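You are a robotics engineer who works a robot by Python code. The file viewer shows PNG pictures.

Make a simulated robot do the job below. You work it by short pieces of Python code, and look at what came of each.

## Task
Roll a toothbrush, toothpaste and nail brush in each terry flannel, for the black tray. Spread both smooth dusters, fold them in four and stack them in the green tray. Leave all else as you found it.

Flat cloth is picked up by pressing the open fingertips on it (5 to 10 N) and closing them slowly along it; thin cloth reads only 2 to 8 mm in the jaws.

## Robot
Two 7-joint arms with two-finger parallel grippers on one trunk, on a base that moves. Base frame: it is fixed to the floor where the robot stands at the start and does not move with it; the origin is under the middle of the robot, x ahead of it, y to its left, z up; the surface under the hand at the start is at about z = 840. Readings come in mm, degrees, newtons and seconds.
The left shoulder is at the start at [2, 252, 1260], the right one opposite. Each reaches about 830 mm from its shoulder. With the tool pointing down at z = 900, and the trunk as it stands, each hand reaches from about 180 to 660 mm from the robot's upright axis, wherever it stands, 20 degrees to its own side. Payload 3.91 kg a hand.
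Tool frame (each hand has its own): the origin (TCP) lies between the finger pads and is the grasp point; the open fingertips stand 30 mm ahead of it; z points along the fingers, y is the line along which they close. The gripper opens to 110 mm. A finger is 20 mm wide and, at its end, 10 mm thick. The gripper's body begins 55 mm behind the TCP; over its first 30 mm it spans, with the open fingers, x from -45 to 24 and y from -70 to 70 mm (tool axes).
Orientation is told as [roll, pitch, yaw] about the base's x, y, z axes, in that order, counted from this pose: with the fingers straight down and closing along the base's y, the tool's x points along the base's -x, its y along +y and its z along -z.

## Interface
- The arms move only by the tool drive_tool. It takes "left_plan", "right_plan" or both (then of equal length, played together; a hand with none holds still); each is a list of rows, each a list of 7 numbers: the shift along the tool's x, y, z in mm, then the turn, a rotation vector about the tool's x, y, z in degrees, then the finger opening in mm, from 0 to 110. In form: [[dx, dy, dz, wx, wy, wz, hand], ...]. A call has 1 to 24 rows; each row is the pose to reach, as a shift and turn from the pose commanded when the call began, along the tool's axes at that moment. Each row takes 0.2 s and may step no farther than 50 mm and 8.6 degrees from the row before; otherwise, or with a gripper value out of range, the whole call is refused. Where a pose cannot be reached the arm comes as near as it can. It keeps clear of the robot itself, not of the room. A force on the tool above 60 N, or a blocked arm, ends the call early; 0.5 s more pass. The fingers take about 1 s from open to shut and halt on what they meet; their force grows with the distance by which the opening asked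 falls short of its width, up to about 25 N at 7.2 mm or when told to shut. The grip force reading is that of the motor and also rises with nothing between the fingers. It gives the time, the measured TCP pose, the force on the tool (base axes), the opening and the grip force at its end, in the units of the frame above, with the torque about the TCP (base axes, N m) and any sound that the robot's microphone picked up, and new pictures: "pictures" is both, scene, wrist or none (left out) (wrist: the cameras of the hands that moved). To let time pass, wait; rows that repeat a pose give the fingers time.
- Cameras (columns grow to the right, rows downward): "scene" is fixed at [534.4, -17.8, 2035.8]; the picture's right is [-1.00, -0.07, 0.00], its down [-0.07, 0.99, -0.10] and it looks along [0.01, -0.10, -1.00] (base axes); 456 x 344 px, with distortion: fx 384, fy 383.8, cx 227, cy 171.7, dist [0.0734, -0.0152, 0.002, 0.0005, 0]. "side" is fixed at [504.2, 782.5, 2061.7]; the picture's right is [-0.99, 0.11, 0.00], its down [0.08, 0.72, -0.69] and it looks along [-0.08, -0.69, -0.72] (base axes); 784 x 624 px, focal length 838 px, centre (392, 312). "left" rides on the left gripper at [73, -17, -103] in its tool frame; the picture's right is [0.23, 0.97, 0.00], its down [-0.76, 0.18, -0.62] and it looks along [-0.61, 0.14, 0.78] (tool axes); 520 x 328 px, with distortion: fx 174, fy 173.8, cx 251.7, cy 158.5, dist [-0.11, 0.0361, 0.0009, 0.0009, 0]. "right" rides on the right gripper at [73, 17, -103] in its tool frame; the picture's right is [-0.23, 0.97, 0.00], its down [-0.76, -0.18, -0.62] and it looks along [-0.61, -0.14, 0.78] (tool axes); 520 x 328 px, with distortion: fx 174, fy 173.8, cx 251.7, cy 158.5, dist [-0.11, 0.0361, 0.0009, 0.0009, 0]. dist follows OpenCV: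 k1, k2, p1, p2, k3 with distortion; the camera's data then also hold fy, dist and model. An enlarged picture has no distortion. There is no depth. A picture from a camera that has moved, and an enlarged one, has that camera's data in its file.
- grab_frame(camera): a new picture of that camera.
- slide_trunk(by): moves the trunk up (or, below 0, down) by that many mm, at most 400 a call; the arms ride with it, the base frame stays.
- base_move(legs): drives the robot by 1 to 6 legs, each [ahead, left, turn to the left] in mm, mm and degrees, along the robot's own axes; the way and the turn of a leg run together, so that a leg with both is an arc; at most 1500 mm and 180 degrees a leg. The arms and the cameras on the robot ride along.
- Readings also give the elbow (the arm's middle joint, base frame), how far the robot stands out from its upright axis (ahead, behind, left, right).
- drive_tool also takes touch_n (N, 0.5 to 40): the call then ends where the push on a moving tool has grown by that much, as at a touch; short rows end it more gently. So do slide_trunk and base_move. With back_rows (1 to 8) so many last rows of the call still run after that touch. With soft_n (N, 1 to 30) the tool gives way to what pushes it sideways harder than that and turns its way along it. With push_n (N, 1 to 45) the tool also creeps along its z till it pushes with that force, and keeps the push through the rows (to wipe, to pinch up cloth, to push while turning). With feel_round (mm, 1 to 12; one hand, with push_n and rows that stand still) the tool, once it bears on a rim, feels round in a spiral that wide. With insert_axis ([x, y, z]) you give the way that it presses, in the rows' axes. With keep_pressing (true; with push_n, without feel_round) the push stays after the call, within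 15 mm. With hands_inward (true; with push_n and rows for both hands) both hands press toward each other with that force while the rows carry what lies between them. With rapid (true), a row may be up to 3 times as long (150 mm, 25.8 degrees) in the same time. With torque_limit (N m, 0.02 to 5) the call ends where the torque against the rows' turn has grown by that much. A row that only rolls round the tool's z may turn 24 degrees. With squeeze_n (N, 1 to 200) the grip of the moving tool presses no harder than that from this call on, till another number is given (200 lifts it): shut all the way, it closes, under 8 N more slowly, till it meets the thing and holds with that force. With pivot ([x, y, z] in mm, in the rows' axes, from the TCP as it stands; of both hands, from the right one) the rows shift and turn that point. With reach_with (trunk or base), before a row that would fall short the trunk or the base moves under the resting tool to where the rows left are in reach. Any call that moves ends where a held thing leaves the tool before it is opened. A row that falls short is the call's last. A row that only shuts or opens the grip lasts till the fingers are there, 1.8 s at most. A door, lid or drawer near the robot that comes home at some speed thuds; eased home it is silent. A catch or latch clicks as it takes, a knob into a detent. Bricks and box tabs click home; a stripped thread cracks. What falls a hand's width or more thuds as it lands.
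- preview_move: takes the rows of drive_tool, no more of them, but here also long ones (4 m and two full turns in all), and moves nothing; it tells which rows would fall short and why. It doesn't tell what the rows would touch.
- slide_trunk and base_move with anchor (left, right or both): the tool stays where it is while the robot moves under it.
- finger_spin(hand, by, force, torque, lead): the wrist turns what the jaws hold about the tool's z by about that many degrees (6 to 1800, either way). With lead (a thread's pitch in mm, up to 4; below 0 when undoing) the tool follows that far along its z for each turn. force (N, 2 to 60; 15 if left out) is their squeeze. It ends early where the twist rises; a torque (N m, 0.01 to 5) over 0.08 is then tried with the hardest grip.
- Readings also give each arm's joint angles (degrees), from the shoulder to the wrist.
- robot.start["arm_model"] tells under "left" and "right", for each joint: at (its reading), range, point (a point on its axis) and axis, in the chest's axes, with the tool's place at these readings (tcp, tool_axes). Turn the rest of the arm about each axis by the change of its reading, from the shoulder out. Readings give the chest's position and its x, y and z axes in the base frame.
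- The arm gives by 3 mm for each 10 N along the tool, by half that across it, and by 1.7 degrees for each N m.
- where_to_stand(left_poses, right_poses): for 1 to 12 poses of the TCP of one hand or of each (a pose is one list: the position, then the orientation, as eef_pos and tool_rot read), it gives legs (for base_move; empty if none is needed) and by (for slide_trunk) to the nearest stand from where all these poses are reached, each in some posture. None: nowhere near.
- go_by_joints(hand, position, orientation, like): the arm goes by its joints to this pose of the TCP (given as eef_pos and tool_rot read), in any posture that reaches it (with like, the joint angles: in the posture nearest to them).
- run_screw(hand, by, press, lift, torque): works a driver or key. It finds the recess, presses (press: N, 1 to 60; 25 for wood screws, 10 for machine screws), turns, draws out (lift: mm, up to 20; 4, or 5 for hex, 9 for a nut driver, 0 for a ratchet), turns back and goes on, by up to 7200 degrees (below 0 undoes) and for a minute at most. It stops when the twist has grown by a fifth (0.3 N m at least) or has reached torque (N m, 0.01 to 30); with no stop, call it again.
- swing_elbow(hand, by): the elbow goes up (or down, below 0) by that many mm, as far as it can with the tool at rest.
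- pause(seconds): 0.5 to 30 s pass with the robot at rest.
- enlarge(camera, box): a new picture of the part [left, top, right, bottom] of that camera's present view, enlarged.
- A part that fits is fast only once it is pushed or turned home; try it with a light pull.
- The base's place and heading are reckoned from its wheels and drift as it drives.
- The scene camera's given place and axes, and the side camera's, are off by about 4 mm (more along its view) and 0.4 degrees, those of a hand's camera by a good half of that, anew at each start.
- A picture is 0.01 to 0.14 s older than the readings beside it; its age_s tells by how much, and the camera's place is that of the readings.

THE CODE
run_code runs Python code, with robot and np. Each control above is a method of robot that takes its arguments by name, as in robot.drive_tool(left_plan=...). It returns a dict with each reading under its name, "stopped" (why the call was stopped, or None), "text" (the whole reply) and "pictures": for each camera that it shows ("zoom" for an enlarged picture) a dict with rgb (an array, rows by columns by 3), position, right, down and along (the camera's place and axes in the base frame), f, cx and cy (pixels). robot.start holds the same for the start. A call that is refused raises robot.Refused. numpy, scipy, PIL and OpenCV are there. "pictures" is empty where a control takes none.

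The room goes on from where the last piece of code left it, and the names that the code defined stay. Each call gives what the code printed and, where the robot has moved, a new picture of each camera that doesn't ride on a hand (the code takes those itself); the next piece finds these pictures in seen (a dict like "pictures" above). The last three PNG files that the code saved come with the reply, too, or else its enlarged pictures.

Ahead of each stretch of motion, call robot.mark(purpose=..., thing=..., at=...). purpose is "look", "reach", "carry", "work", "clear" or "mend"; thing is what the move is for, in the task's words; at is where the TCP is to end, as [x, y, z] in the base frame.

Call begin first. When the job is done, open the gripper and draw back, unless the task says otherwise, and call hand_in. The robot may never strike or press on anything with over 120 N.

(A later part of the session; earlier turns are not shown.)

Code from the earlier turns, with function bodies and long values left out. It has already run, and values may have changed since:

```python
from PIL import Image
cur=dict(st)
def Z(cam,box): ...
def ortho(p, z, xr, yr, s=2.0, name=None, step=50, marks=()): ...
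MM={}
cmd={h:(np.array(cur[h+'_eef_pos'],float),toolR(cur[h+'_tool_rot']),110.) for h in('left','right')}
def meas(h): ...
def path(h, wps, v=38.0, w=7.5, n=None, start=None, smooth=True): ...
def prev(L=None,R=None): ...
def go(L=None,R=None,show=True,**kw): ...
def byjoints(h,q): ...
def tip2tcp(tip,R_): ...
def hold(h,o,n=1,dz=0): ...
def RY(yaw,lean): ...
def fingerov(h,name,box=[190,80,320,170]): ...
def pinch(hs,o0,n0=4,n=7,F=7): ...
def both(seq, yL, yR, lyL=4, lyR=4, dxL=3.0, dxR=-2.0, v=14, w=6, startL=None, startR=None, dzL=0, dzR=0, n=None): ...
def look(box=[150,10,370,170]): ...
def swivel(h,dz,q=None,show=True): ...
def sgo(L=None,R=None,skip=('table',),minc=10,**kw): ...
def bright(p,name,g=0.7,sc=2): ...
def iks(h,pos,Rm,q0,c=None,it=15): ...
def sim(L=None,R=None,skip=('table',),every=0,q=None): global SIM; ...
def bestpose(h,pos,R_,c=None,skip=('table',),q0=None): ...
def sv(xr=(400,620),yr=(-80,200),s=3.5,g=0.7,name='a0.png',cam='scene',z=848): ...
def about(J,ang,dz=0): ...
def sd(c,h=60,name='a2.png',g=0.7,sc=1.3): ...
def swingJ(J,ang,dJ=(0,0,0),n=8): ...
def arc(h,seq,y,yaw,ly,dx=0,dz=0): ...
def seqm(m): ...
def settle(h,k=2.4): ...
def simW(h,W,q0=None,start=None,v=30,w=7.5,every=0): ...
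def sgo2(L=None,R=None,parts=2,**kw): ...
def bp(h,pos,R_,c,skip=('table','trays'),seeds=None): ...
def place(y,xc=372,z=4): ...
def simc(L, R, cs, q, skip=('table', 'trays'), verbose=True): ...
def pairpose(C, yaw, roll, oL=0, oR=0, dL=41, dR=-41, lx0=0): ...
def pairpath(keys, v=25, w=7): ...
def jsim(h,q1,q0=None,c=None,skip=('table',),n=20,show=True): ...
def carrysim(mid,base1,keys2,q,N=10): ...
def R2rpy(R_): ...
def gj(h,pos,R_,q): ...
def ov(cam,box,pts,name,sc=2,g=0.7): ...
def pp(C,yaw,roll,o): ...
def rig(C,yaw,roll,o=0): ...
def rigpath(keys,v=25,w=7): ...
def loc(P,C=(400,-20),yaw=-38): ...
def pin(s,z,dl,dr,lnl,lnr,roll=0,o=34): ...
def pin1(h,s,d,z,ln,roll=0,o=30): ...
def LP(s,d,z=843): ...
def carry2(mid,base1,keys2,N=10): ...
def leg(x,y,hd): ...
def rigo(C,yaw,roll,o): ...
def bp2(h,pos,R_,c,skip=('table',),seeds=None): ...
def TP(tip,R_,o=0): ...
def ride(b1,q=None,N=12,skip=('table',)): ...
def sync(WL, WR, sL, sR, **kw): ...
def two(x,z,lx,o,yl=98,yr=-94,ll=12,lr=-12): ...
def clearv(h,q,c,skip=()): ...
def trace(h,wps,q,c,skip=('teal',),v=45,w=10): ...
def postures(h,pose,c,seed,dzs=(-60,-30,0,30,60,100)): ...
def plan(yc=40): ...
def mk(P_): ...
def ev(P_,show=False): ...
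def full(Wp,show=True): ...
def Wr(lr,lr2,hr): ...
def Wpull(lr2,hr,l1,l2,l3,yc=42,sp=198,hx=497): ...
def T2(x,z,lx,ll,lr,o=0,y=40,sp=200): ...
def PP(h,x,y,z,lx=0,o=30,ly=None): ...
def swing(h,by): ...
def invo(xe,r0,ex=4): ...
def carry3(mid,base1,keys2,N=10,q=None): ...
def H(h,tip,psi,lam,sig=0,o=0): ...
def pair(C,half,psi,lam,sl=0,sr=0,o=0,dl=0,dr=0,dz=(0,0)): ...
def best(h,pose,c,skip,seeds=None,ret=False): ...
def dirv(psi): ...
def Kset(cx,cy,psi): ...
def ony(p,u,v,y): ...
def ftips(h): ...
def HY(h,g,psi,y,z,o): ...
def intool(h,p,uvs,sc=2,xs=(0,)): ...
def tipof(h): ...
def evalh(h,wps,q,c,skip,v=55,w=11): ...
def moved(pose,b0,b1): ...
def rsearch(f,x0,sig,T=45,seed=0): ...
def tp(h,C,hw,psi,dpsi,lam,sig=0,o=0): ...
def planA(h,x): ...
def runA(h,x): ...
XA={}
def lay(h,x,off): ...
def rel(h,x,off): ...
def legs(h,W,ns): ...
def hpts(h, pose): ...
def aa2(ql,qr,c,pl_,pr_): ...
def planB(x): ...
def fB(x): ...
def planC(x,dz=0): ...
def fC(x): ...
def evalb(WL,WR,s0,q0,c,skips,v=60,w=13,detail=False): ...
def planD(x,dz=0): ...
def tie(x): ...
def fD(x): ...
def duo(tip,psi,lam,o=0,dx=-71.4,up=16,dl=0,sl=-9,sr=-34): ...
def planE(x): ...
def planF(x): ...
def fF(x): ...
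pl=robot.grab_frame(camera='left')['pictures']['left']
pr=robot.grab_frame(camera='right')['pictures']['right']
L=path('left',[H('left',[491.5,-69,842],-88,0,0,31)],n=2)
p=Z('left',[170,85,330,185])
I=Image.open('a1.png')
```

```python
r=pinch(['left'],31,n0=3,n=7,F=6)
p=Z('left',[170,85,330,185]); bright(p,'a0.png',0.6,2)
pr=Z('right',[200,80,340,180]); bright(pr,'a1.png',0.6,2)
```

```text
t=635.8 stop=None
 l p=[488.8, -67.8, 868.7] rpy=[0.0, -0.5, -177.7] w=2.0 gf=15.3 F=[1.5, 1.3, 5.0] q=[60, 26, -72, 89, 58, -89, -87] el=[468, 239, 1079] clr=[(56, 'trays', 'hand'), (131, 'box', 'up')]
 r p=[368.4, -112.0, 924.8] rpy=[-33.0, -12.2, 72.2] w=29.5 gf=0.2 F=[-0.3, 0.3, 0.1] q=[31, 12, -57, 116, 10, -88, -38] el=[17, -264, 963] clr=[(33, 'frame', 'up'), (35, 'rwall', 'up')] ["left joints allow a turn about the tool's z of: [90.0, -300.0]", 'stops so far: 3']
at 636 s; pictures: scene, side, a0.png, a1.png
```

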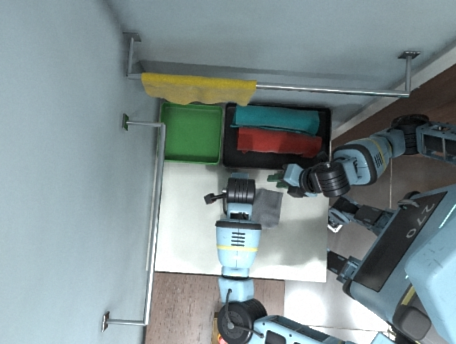

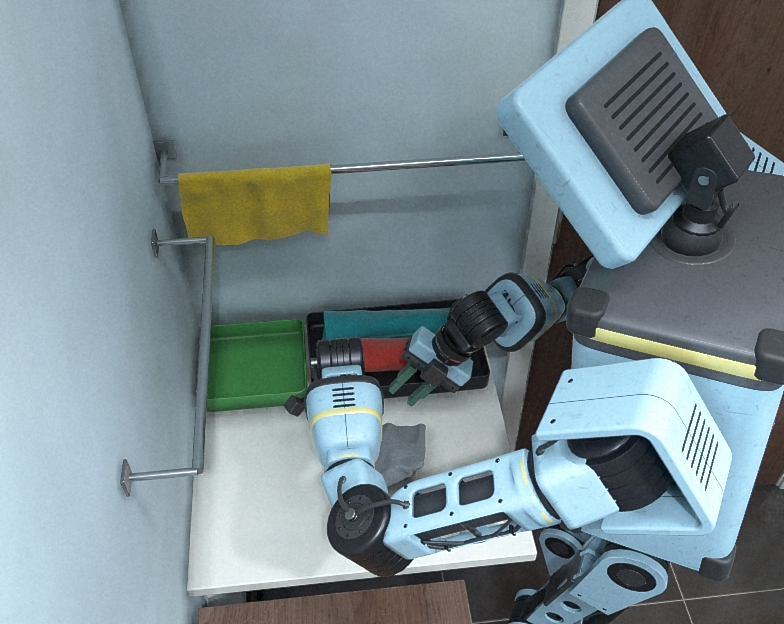

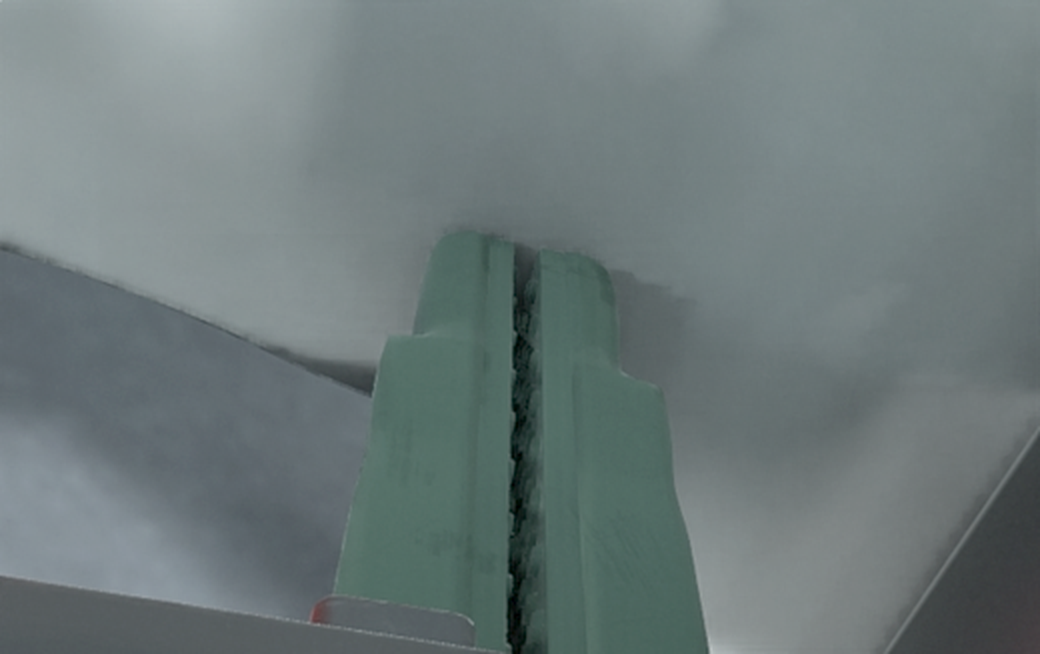

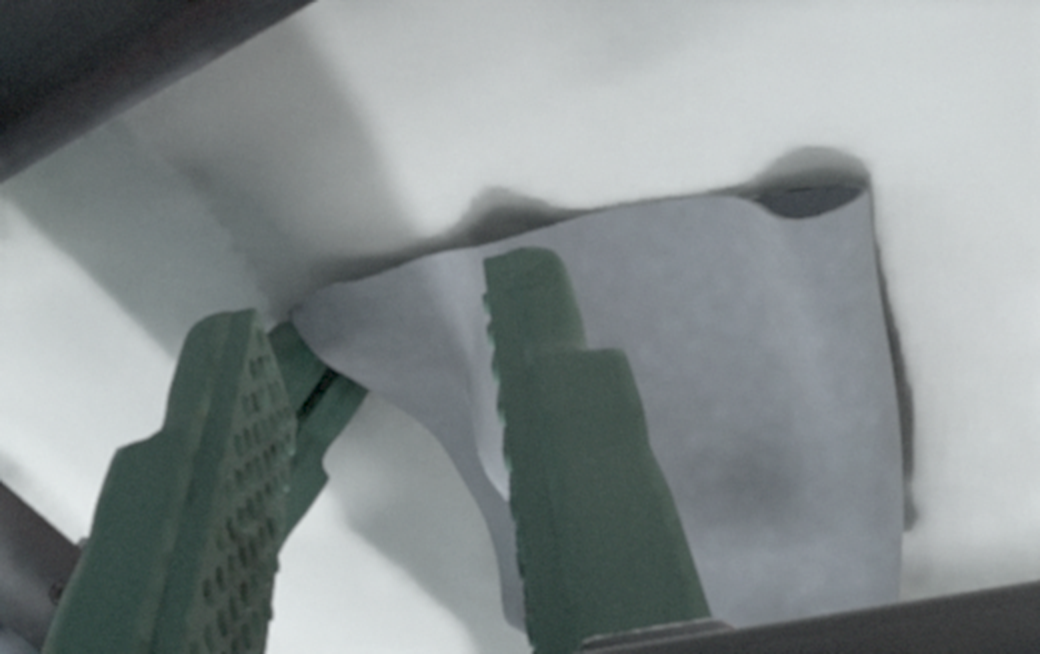

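```python
pr=Z('right',[215,105,285,160]); bright(pr,'a0.png',0.6,2)
p=Z('left',[200,100,310,185]); bright(p,'a1.png',0.5,2)
ortho(Z('right',[200,80,340,180]),843,(330,520),(-130,40),5,'a2.png',20);
```

```text
at 636 s; pictures: a0.png, a1.png, a2.png
```

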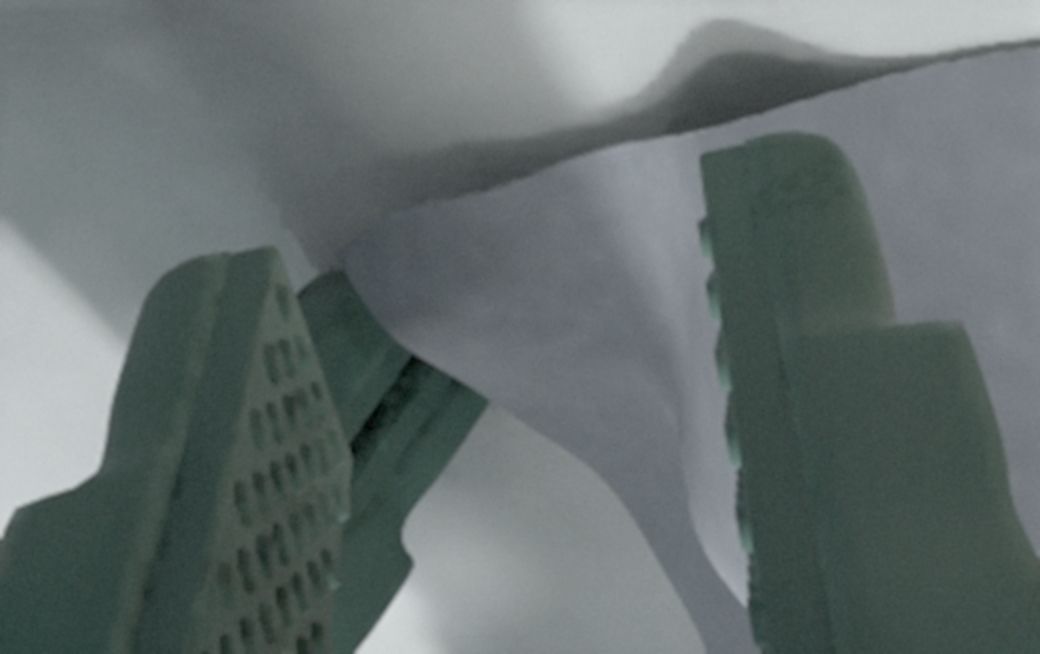

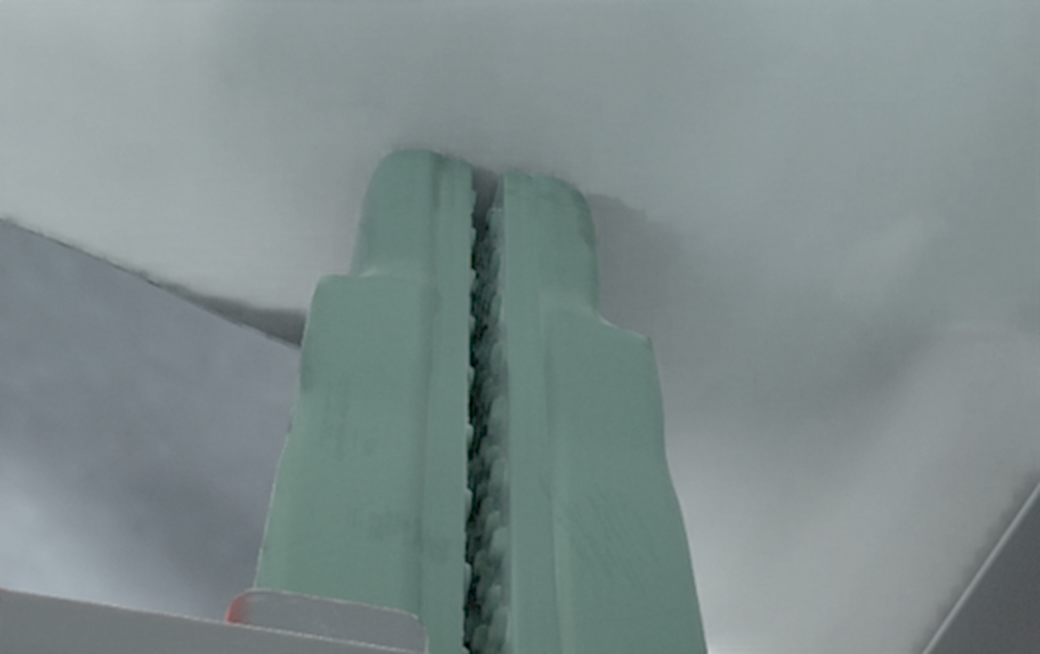

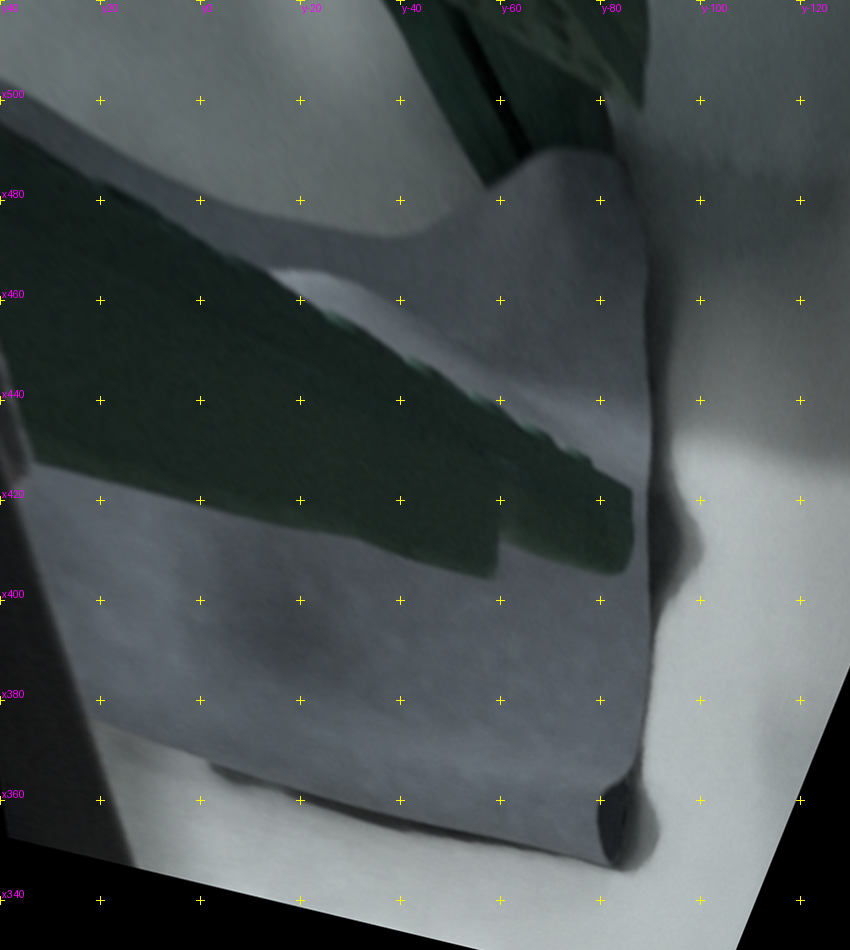

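```python
def q0(): return {h:np.array(cur[h+'_joint angles'],float) for h in('left','right')}
print(MM['left'][4], MM['right'][4])
for lam,sl in[(-42,0),(-35,10),(-30,20),(-45,10)]:
  for psr,sr in[(-10,-20),(-20,-20),(-5,-28)]:
    WL=[H('left',[488.5,-68,849],-88,lam,sl,0)]*3
    WR=[H('right',[410,-100,890],-22,-22,-16,26),H('right',[446,-77,865],psr,0,sr,24),H('right',[448,-77,845],psr,0,sr,24)]
    m,q=evalb(WL,WR,cmd,q0(),None,('table',))
    print(lam,sl,psr,sr,m.round().astype(int).tolist(),q['left'].round().astype(int).tolist(),q['right'].round().astype(int).tolist())
```

```text
[[ -66.  170.]
 [ -23.  147.]
 [-147.  147.]
 [   2.  144.]
 [-164.  164.]
 [-115.  115.]
 [-172.  172.]] [[ -66.  170.]
 [ -23.  147.]
 [-147.  147.]
 [   2.  144.]
 [-164.  164.]
 [-115.  115.]
 [-172.  172.]]
-42 0 -10 -20 [[54, 31, 64], [54, 39, 30], [54, 54, 31]] [40, 46, -61, 106, 53, -43, -94] [48, -6, -50, 70, 45, -91, -62]
-42 0 -20 -20 [[54, 31, 64], [54, 45, 30], [54, 54, 31]] [40, 46, -61, 106, 53, -43, -94] [44, -5, -48, 74, 40, -91, -52]
-42 0 -5 -28 [[54, 31, 64], [54, 31, 44], [54, 46, 45]] [40, 46, -61, 106, 53, -43, -94] [48, -4, -47, 66, 53, -89, -71]
-35 10 -10 -20 [[52, 31, 67], [52, 39, 22], [52, 54, 28]] [45, 42, -59, 99, 71, -55, -107] [48, -5, -50, 70, 45, -91, -62]
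-35 10 -20 -20 [[52, 31, 67], [52, 44, 27], [52, 54, 32]] [45, 42, -59, 99, 71, -55, -107] [44, -5, -48, 74, 40, -91, -52]
-35 10 -5 -28 [[52, 31, 67], [52, 31, 34], [52, 46, 38]] [45, 42, -59, 99, 71, -55, -107] [48, -4, -47, 66, 53, -89, -71]
-30 20 -10 -20 [[52, 31, 76], [52, 39, 20], [52, 54, 25]] [48, 38, -57, 89, 83, -66, -117] [48, -5, -50, 70, 45, -91, -62]
-30 20 -20 -20 [[52, 31, 76], [52, 44, 25], [52, 54, 29]] [48, 38, -57, 89, 83, -66, -117] [44, -5, -48, 74, 40, -91, -52]
-30 20 -5 -28 [[52, 31, 76], [52, 31, 30], [52, 46, 35]] [48, 38, -57, 89, 83, -66, -117] [48, -4, -47, 66, 53, -89, -71]
-45 10 -10 -20 [[53, 31, 72], [54, 39, 43], [54, 54, 45]] [40, 45, -57, 99, 77, -43, -117] [48, -6, -50, 70, 45, -91, -62]
-45 10 -20 -20 [[53, 31, 72], [54, 45, 45], [54, 54, 46]] [40, 45, -57, 99, 77, -43, -117] [44, -5, -48, 74, 40, -91, -52]
-45 10 -5 -28 [[53, 31, 72], [54, 31, 54], [54, 46, 55]] [40, 45, -57, 99, 77, -43, -117] [48, -4, -47, 66, 53, -89, -71]
at 636 s; pictures: none, as the robot has not moved
```

```python
robot.mark(purpose='mend',thing='grey duster',at=[446,-88,890])
WL=[H('left',[488.5,-68,846],-88,-18,4,0),H('left',[488.5,-68,850],-88,-45,10,0)]
WR=[H('right',[405,-102,892],-23,-22,-16,26),H('right',[444,-77,864],-14,0,-22,24)]
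L,R=sync(WL,WR,cmd['left'],cmd['right'])
print(len(L))
r=sgo(L,R,skip=('table',),minc=10)
pr=Z('right',[190,80,340,180]); bright(pr,'a0.png',0.6,2)
ortho(pr,843,(390,520),(-130,-10),7,'a1.png',10);
p=robot.grab_frame(camera='left')['pictures']['left']; bright(p,'a2.png',0.6,2)
```

```text
7
sim left {'c': (67, 'trays', 'hand', 0), 's': 190, 'e': 0.1} [  40.   45.  -57.   99.   77.  -43. -117.] [ 433.  377. 1055.]
sim right {'c': (26, 'frame', 'up', 2), 's': 74, 'e': 0} [ 46.  -4. -47.  75.  45. -93. -57.] [ 128. -229. 1015.]
sim arm-arm 36
preview: every row is in reach
t=637.8 stop=None
 l p=[493.2, -47.8, 868.9] rpy=[45.7, -7.3, 175.1] w=1.8 gf=14.9 F=[0.3, -0.7, 0.3] q=[39, 45, -56, 99, 77, -43, -117] el=[431, 377, 1053] clr=[(75, 'box', 'fore'), (123, 'trays', 'hand')]
 r p=[441.8, -88.4, 892.8] rpy=[-0.2, -21.9, 76.0] w=23.5 gf=0.0 F=[-0.5, 0.5, 0.1] q=[46, -4, -47, 75, 44, -93, -57] el=[129, -229, 1016] clr=[(51, 'frame', 'up'), (64, 'trays', 'hand')] ["left joints allow a turn about the tool's z of: [50.0, -320.0]", "right joints allow a turn about the tool's z of: [60.0, -120.0]", 'stops so far: 3']
at 638 s; pictures: scene, side, a0.png, a1.png, a2.png
```

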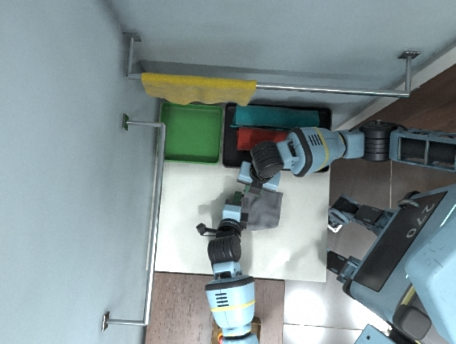

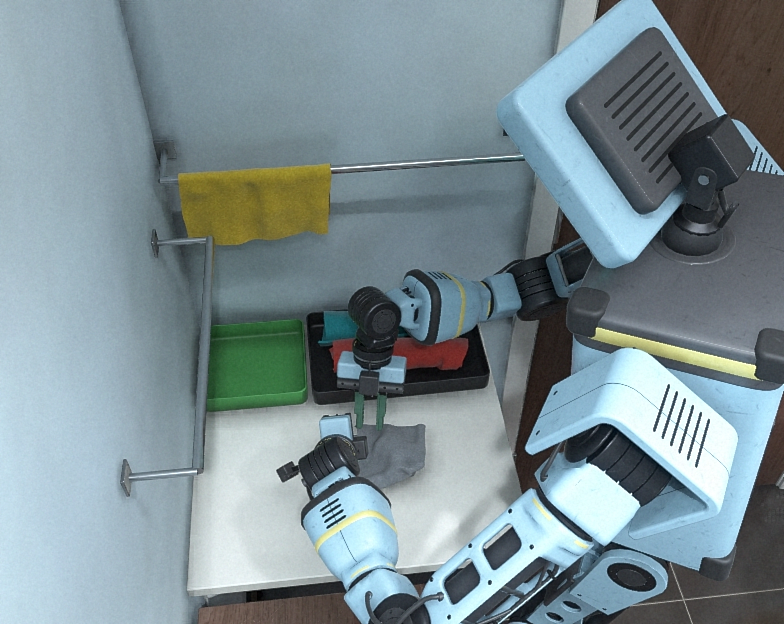

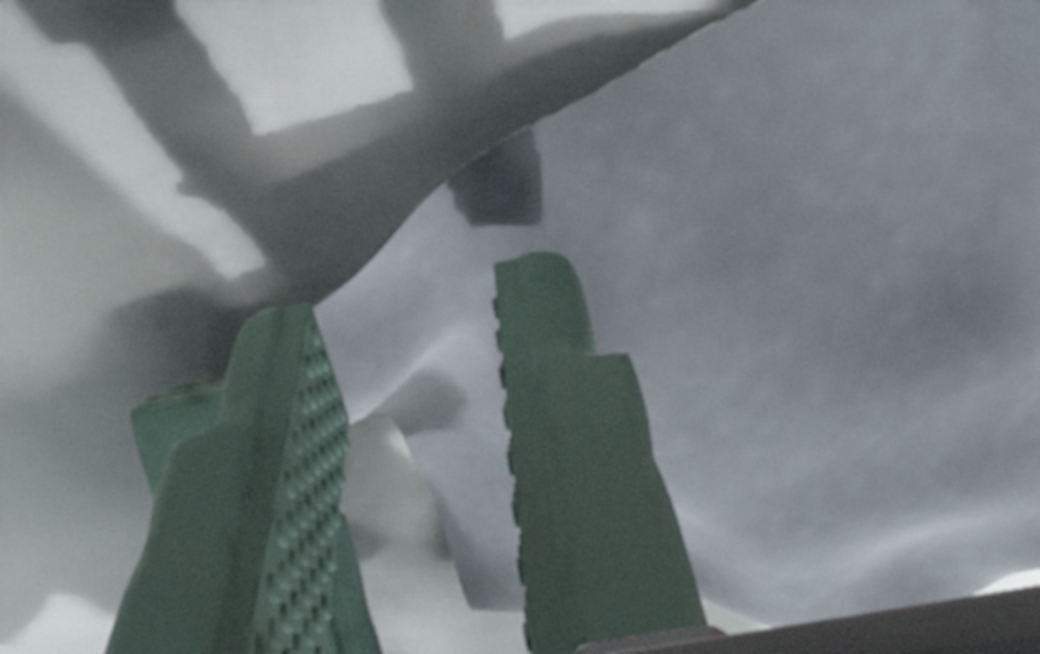

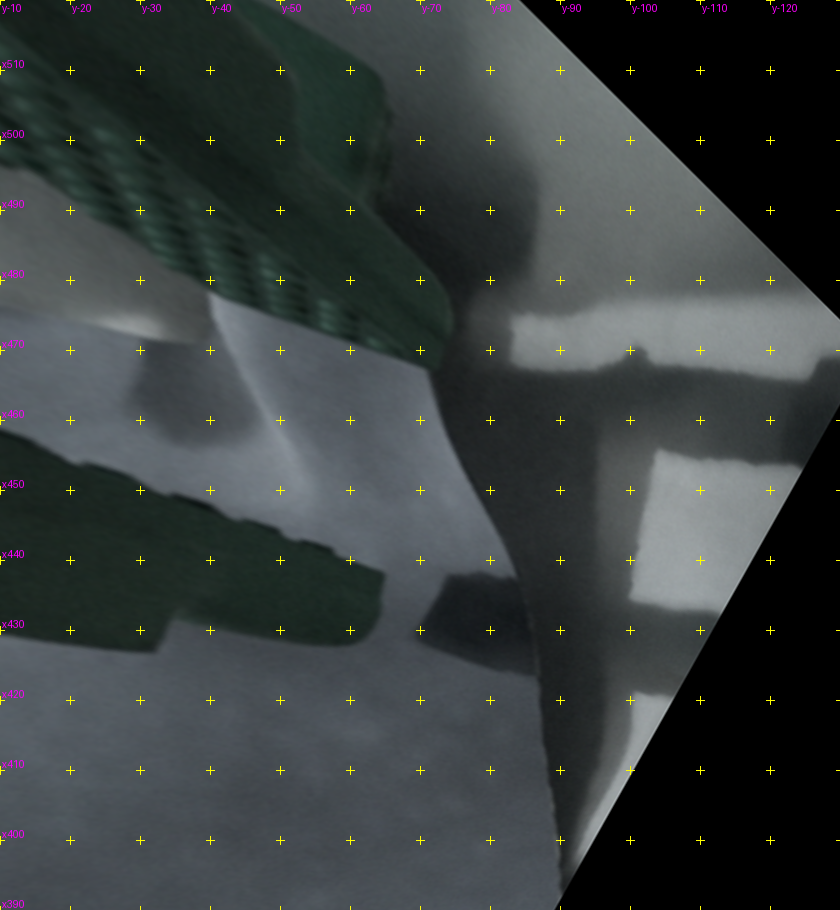

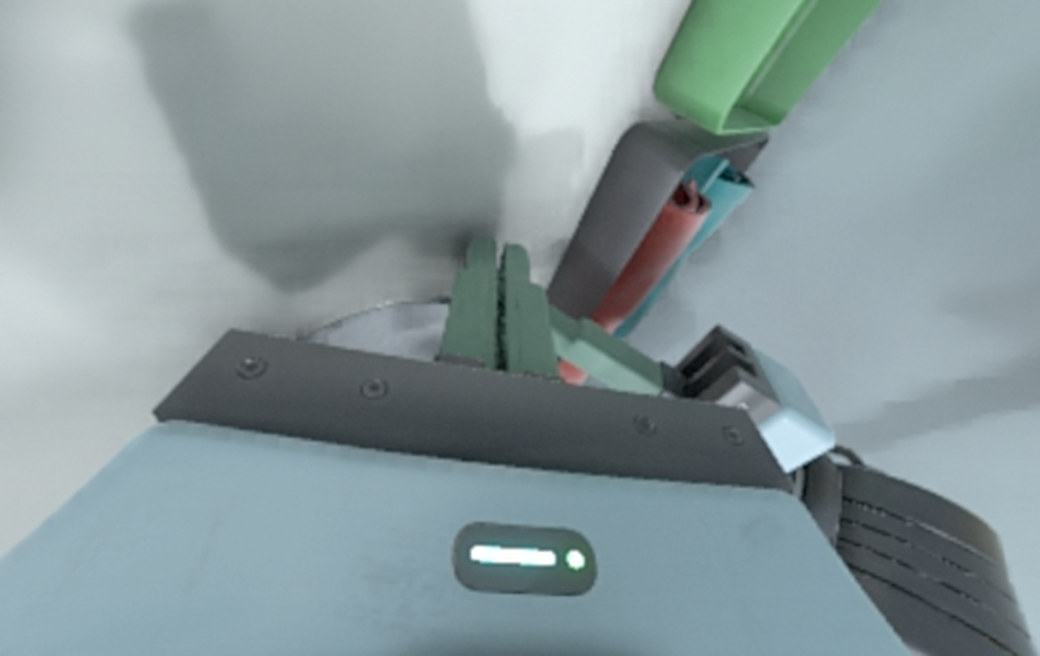

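```python
robot.mark(purpose='mend',thing='grey duster',at=[442,-90,873])
R=path('right',[H('right',[444,-79,844.5],-14,0,-22,24)],n=3)
r=go(None,R,touch_n=3)
pr=Z('right',[190,80,340,180]); bright(pr,'a0.png',0.6,2)
```

```text
t=639.0 stop=None
 l p=[493.3, -47.8, 868.8] rpy=[45.7, -7.4, 175.1] w=1.8 gf=15.5 F=[0.2, -0.7, 0.1] q=[39, 45, -56, 99, 77, -44, -117] el=[431, 377, 1053] clr=[(75, 'box', 'fore'), (123, 'trays', 'hand')]
 r p=[442.1, -90.3, 873.2] rpy=[-0.2, -21.8, 76.0] w=23.5 gf=0.2 F=[-0.8, -0.1, 0.8] q=[45, -4, -48, 73, 44, -91, -58] el=[126, -227, 1012] clr=[(45, 'trays', 'hand'), (53, 'frame', 'up')] ["right joints allow a turn about the tool's z of: [60.0, -120.0]", 'stops so far: 3']
at 639 s; pictures: scene, side, a0.png
```

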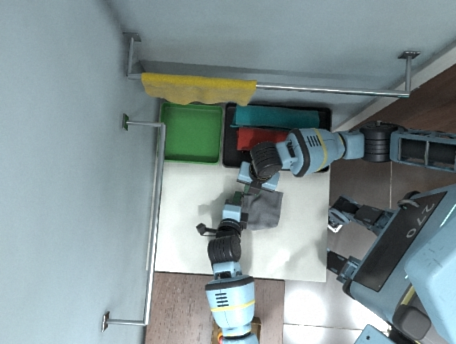

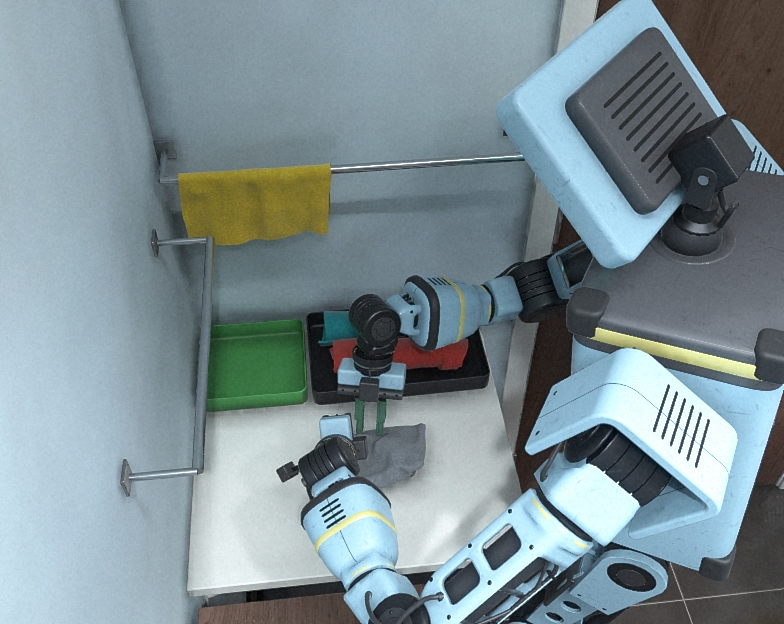

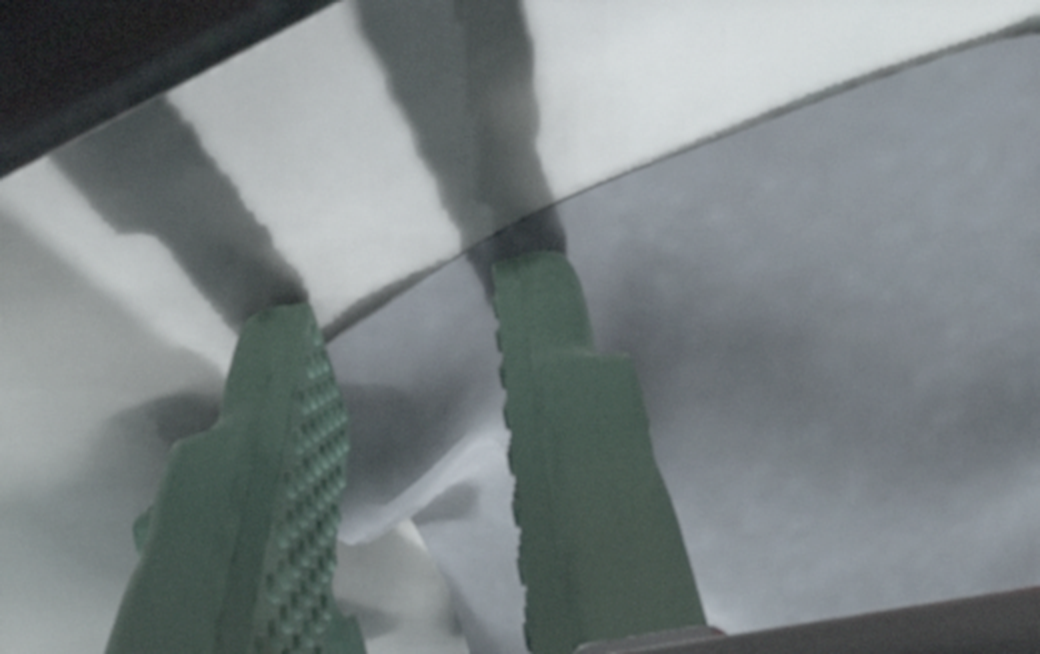

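```python
robot.mark(purpose='mend',thing='grey duster',at=[535,5,875])
L=legs('left',[H('left',[503,-55,850],-86,-43,9,0),H('left',[530,-15,853],-80,-38,6,0)],[3,3])
r=sgo(L,None,skip=('table',),minc=10)
pr=Z('right',[190,80,340,180]); bright(pr,'a0.png',0.6,2)
p=robot.grab_frame(camera='left')['pictures']['left']; bright(p,'a1.png',0.6,2)
sd([440,-30,845],110,'a2.png');
```

```text
sim left {'c': (77, 'box', 'fore', 0), 's': 225, 'e': 0.1} [  39.   52.  -55.  104.   66.  -47. -101.] [ 434.  411. 1077.]
sim arm-arm 42
preview: every row is in reach
t=640.6 stop=None
 l p=[529.8, 3.2, 873.8] rpy=[38.2, -5.0, -173.5] w=1.8 gf=14.7 F=[0.0, -0.6, 0.6] q=[38, 52, -55, 104, 66, -46, -101] el=[433, 410, 1075] clr=[(80, 'box', 'fore'), (124, 'bwall', 'hand')]
 r p=[442.0, -90.0, 873.2] rpy=[-0.2, -21.8, 76.0] w=23.5 gf=0.1 F=[-0.7, 0.0, 1.3] q=[45, -4, -48, 73, 44, -91, -58] el=[126, -227, 1012] clr=[(46, 'trays', 'hand'), (53, 'frame', 'up')] ["left joints allow a turn about the tool's z of: [80.0, -310.0]", 'stops so far: 3']
at 641 s; pictures: scene, side, a0.png, a1.png, a2.png
```

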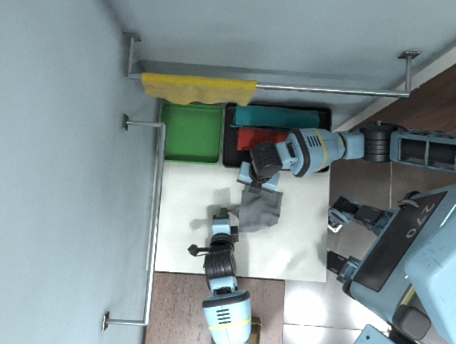

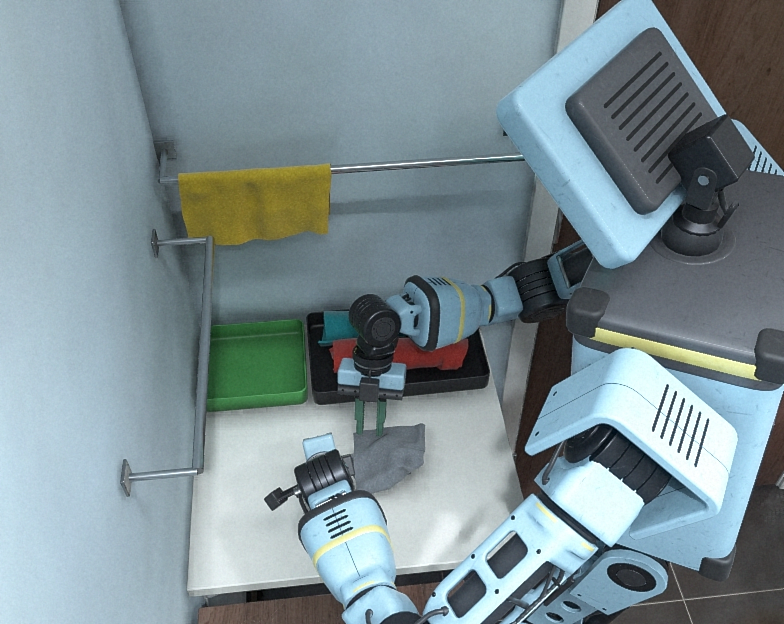

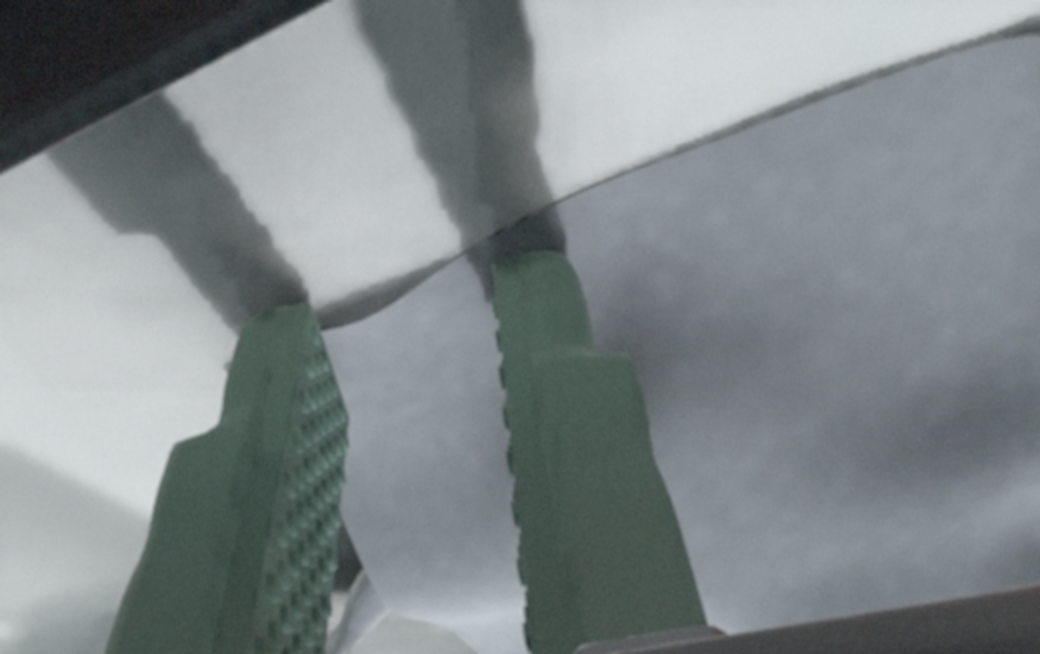

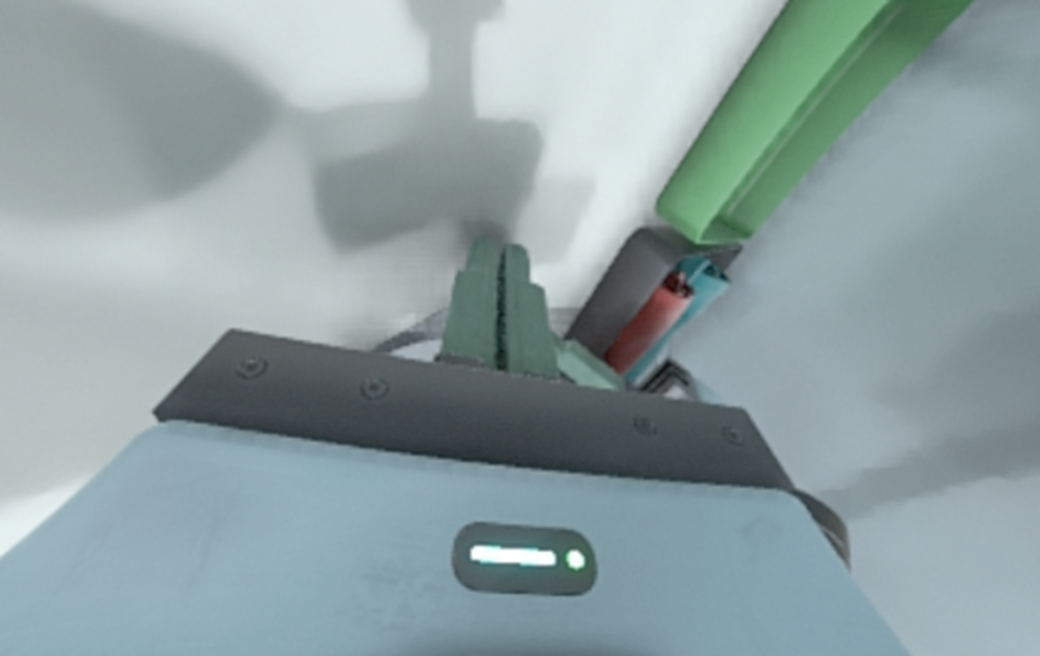

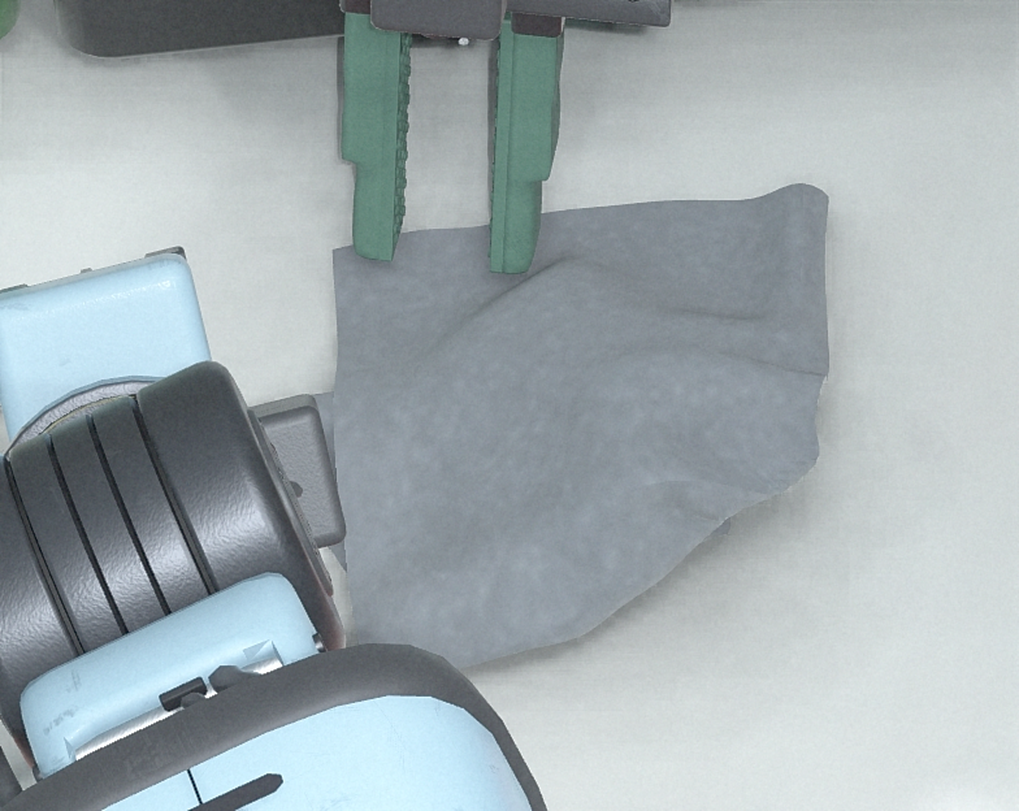

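```python
robot.mark(purpose='mend',thing='grey duster',at=[444,-78,870])
R=path('right',[H('right',[444,-76,844.5],-4,0,-9,25)],n=3)
m,q=evalb([cmd['left']],[R[-1]],cmd,q0(),None,('table',),detail=True)
if m.min()>20:
    r=sgo(None,R,skip=('table',),minc=10)
    sd([440,-50,845],80,'a1.png');
    pr=Z('right',[190,80,340,180]); bright(pr,'a0.png',0.6,2)
```

```text
0 (54, 'err') (41, 'j2') 59 [39, 52, -55, 104, 66, -47, -101] [51, -8, -56, 68, 39, -96, -62] [153, -216, 1034]
sim right {'c': (52, 'trays', 'hand', 0), 's': 74, 'e': 0} [ 51.  -8. -56.  68.  39. -96. -62.] [ 153. -216. 1034.]
sim arm-arm 55
preview: every row is in reach
t=641.7 stop=None
 l p=[529.7, 2.9, 873.6] rpy=[38.2, -5.0, -173.5] w=1.8 gf=14.9 F=[0.1, -0.4, 0.2] q=[38, 52, -55, 104, 66, -46, -101] el=[433, 410, 1075] clr=[(80, 'box', 'fore'), (125, 'bwall', 'hand')]
 r p=[444.4, -81.0, 874.9] rpy=[0.1, -9.0, 86.2] w=23.5 gf=0.2 F=[-0.4, 0.2, 0.0] q=[51, -8, -56, 68, 40, -96, -62] el=[154, -216, 1035] clr=[(64, 'frame', 'up'), (67, 'trays', 'hand')] ["right joints allow a turn about the tool's z of: [50.0, -120.0]", 'stops so far: 3']
at 642 s; pictures: scene, side, a1.png, a0.png
```

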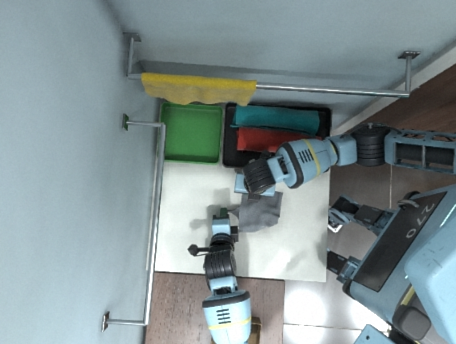

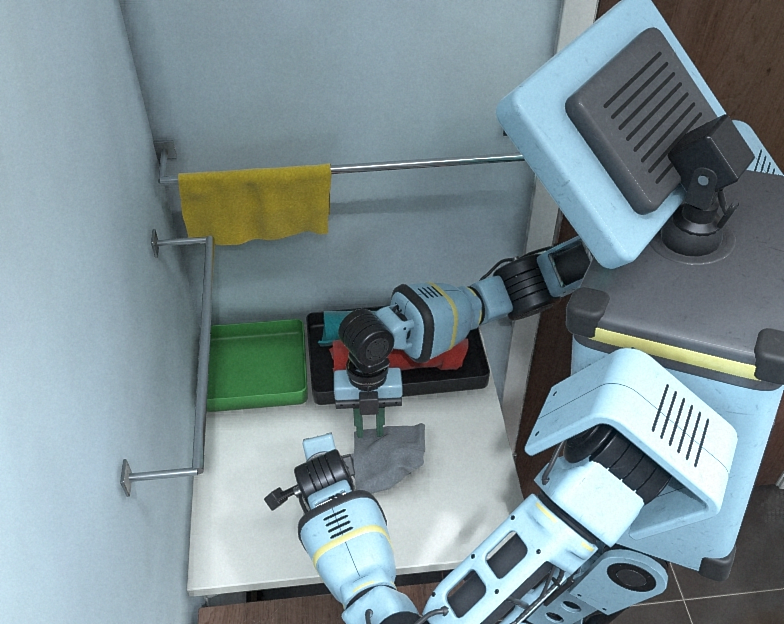

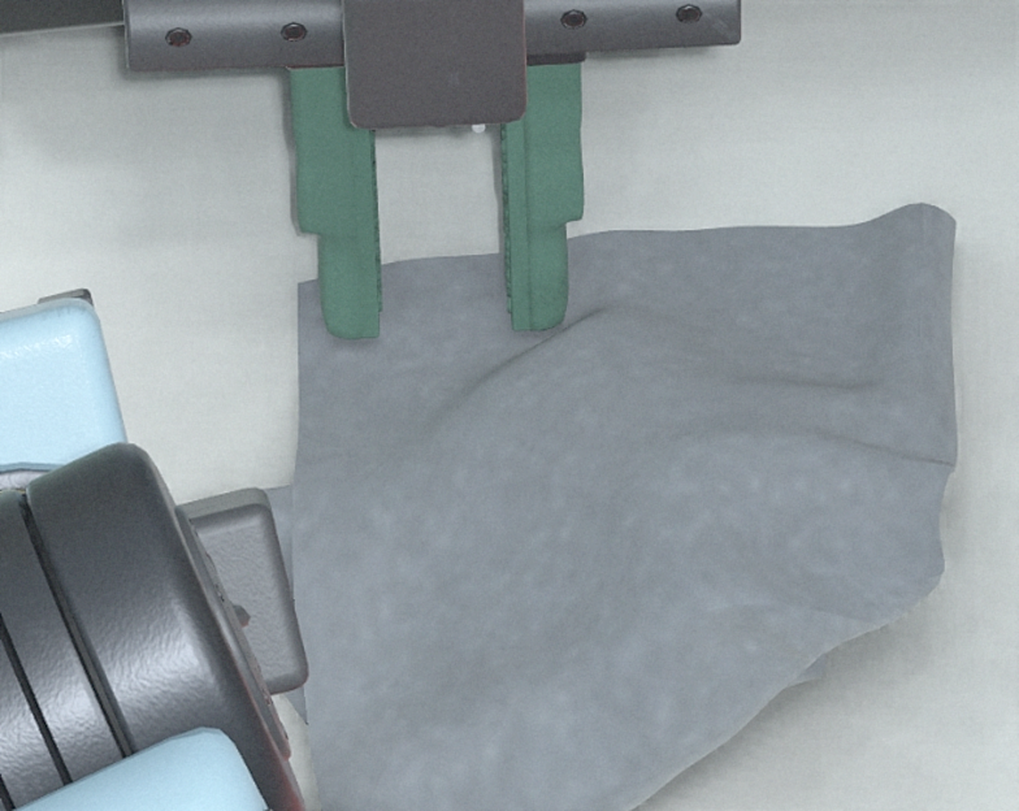

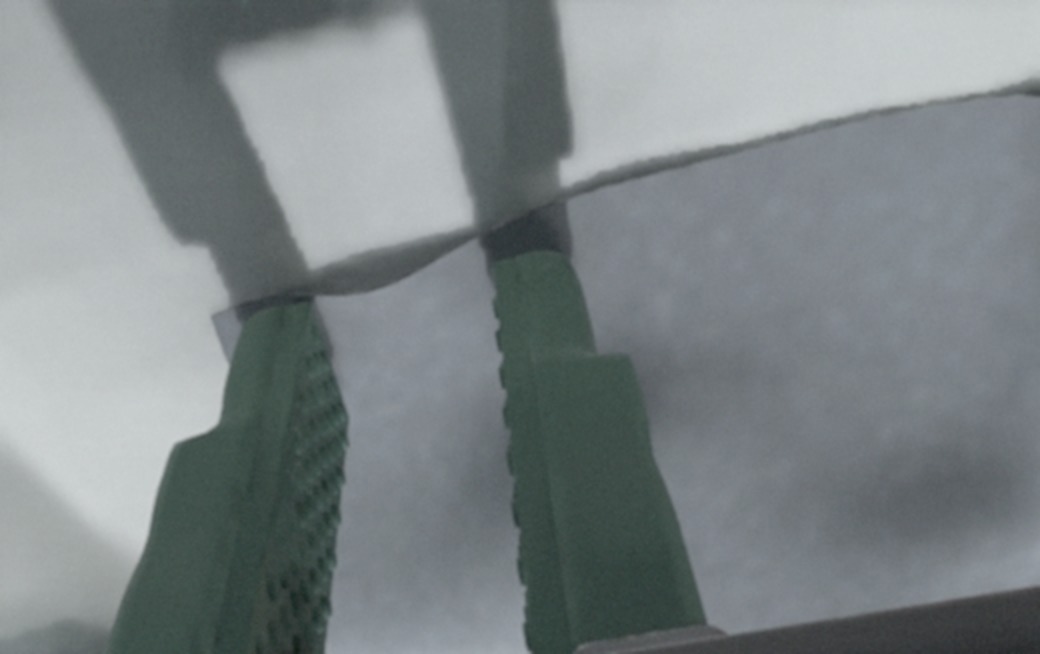

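```python
r=pinch(['right'],24,n0=3,n=6,F=6)
sd([440,-50,845],80,'a1.png');
pr=Z('right',[190,80,340,180]); bright(pr,'a0.png',0.6,2)
print(XA)
```

```text
t=648.8 stop=None
 l p=[529.4, 3.0, 873.7] rpy=[38.2, -5.0, -173.5] w=1.8 gf=14.6 F=[0.1, -0.6, 0.3] q=[38, 52, -55, 104, 66, -46, -101] el=[433, 410, 1075] clr=[(80, 'box', 'fore'), (126, 'bwall', 'hand')]
 r p=[444.6, -80.0, 872.8] rpy=[-0.6, -8.9, 86.3] w=0.0 gf=0.4 F=[-0.1, -0.5, 6.1] q=[50, -8, -56, 68, 39, -95, -62] el=[152, -216, 1034] clr=[(64, 'frame', 'up'), (67, 'trays', 'hand')] ["right joints allow a turn about the tool's z of: [50.0, -120.0]", 'stops so far: 3']
{'left': array([  10.09640547, -100.24486019,  -18.93743276,  -68.00949006,
          0.17749536,   -8.8954192 ,  -67.19181913,   -4.21418107,
         -3.75427508,  -43.53346846,   -6.74764506,    1.23239075,
        -11.86511024]), 'right': array([ 2.48405532e+01, -9.24741067e+01,  1.00398431e+01, -8.11771293e+01,
       -1.78319457e+00,  2.53788787e+00, -6.37533923e+01,  5.43852130e-02,
        6.07505877e+00, -4.43312830e+01, -4.58771491e+00, -2.79759609e-02,
       -1.14408590e+01])}
at 649 s; pictures: scene, side, a1.png, a0.png
```

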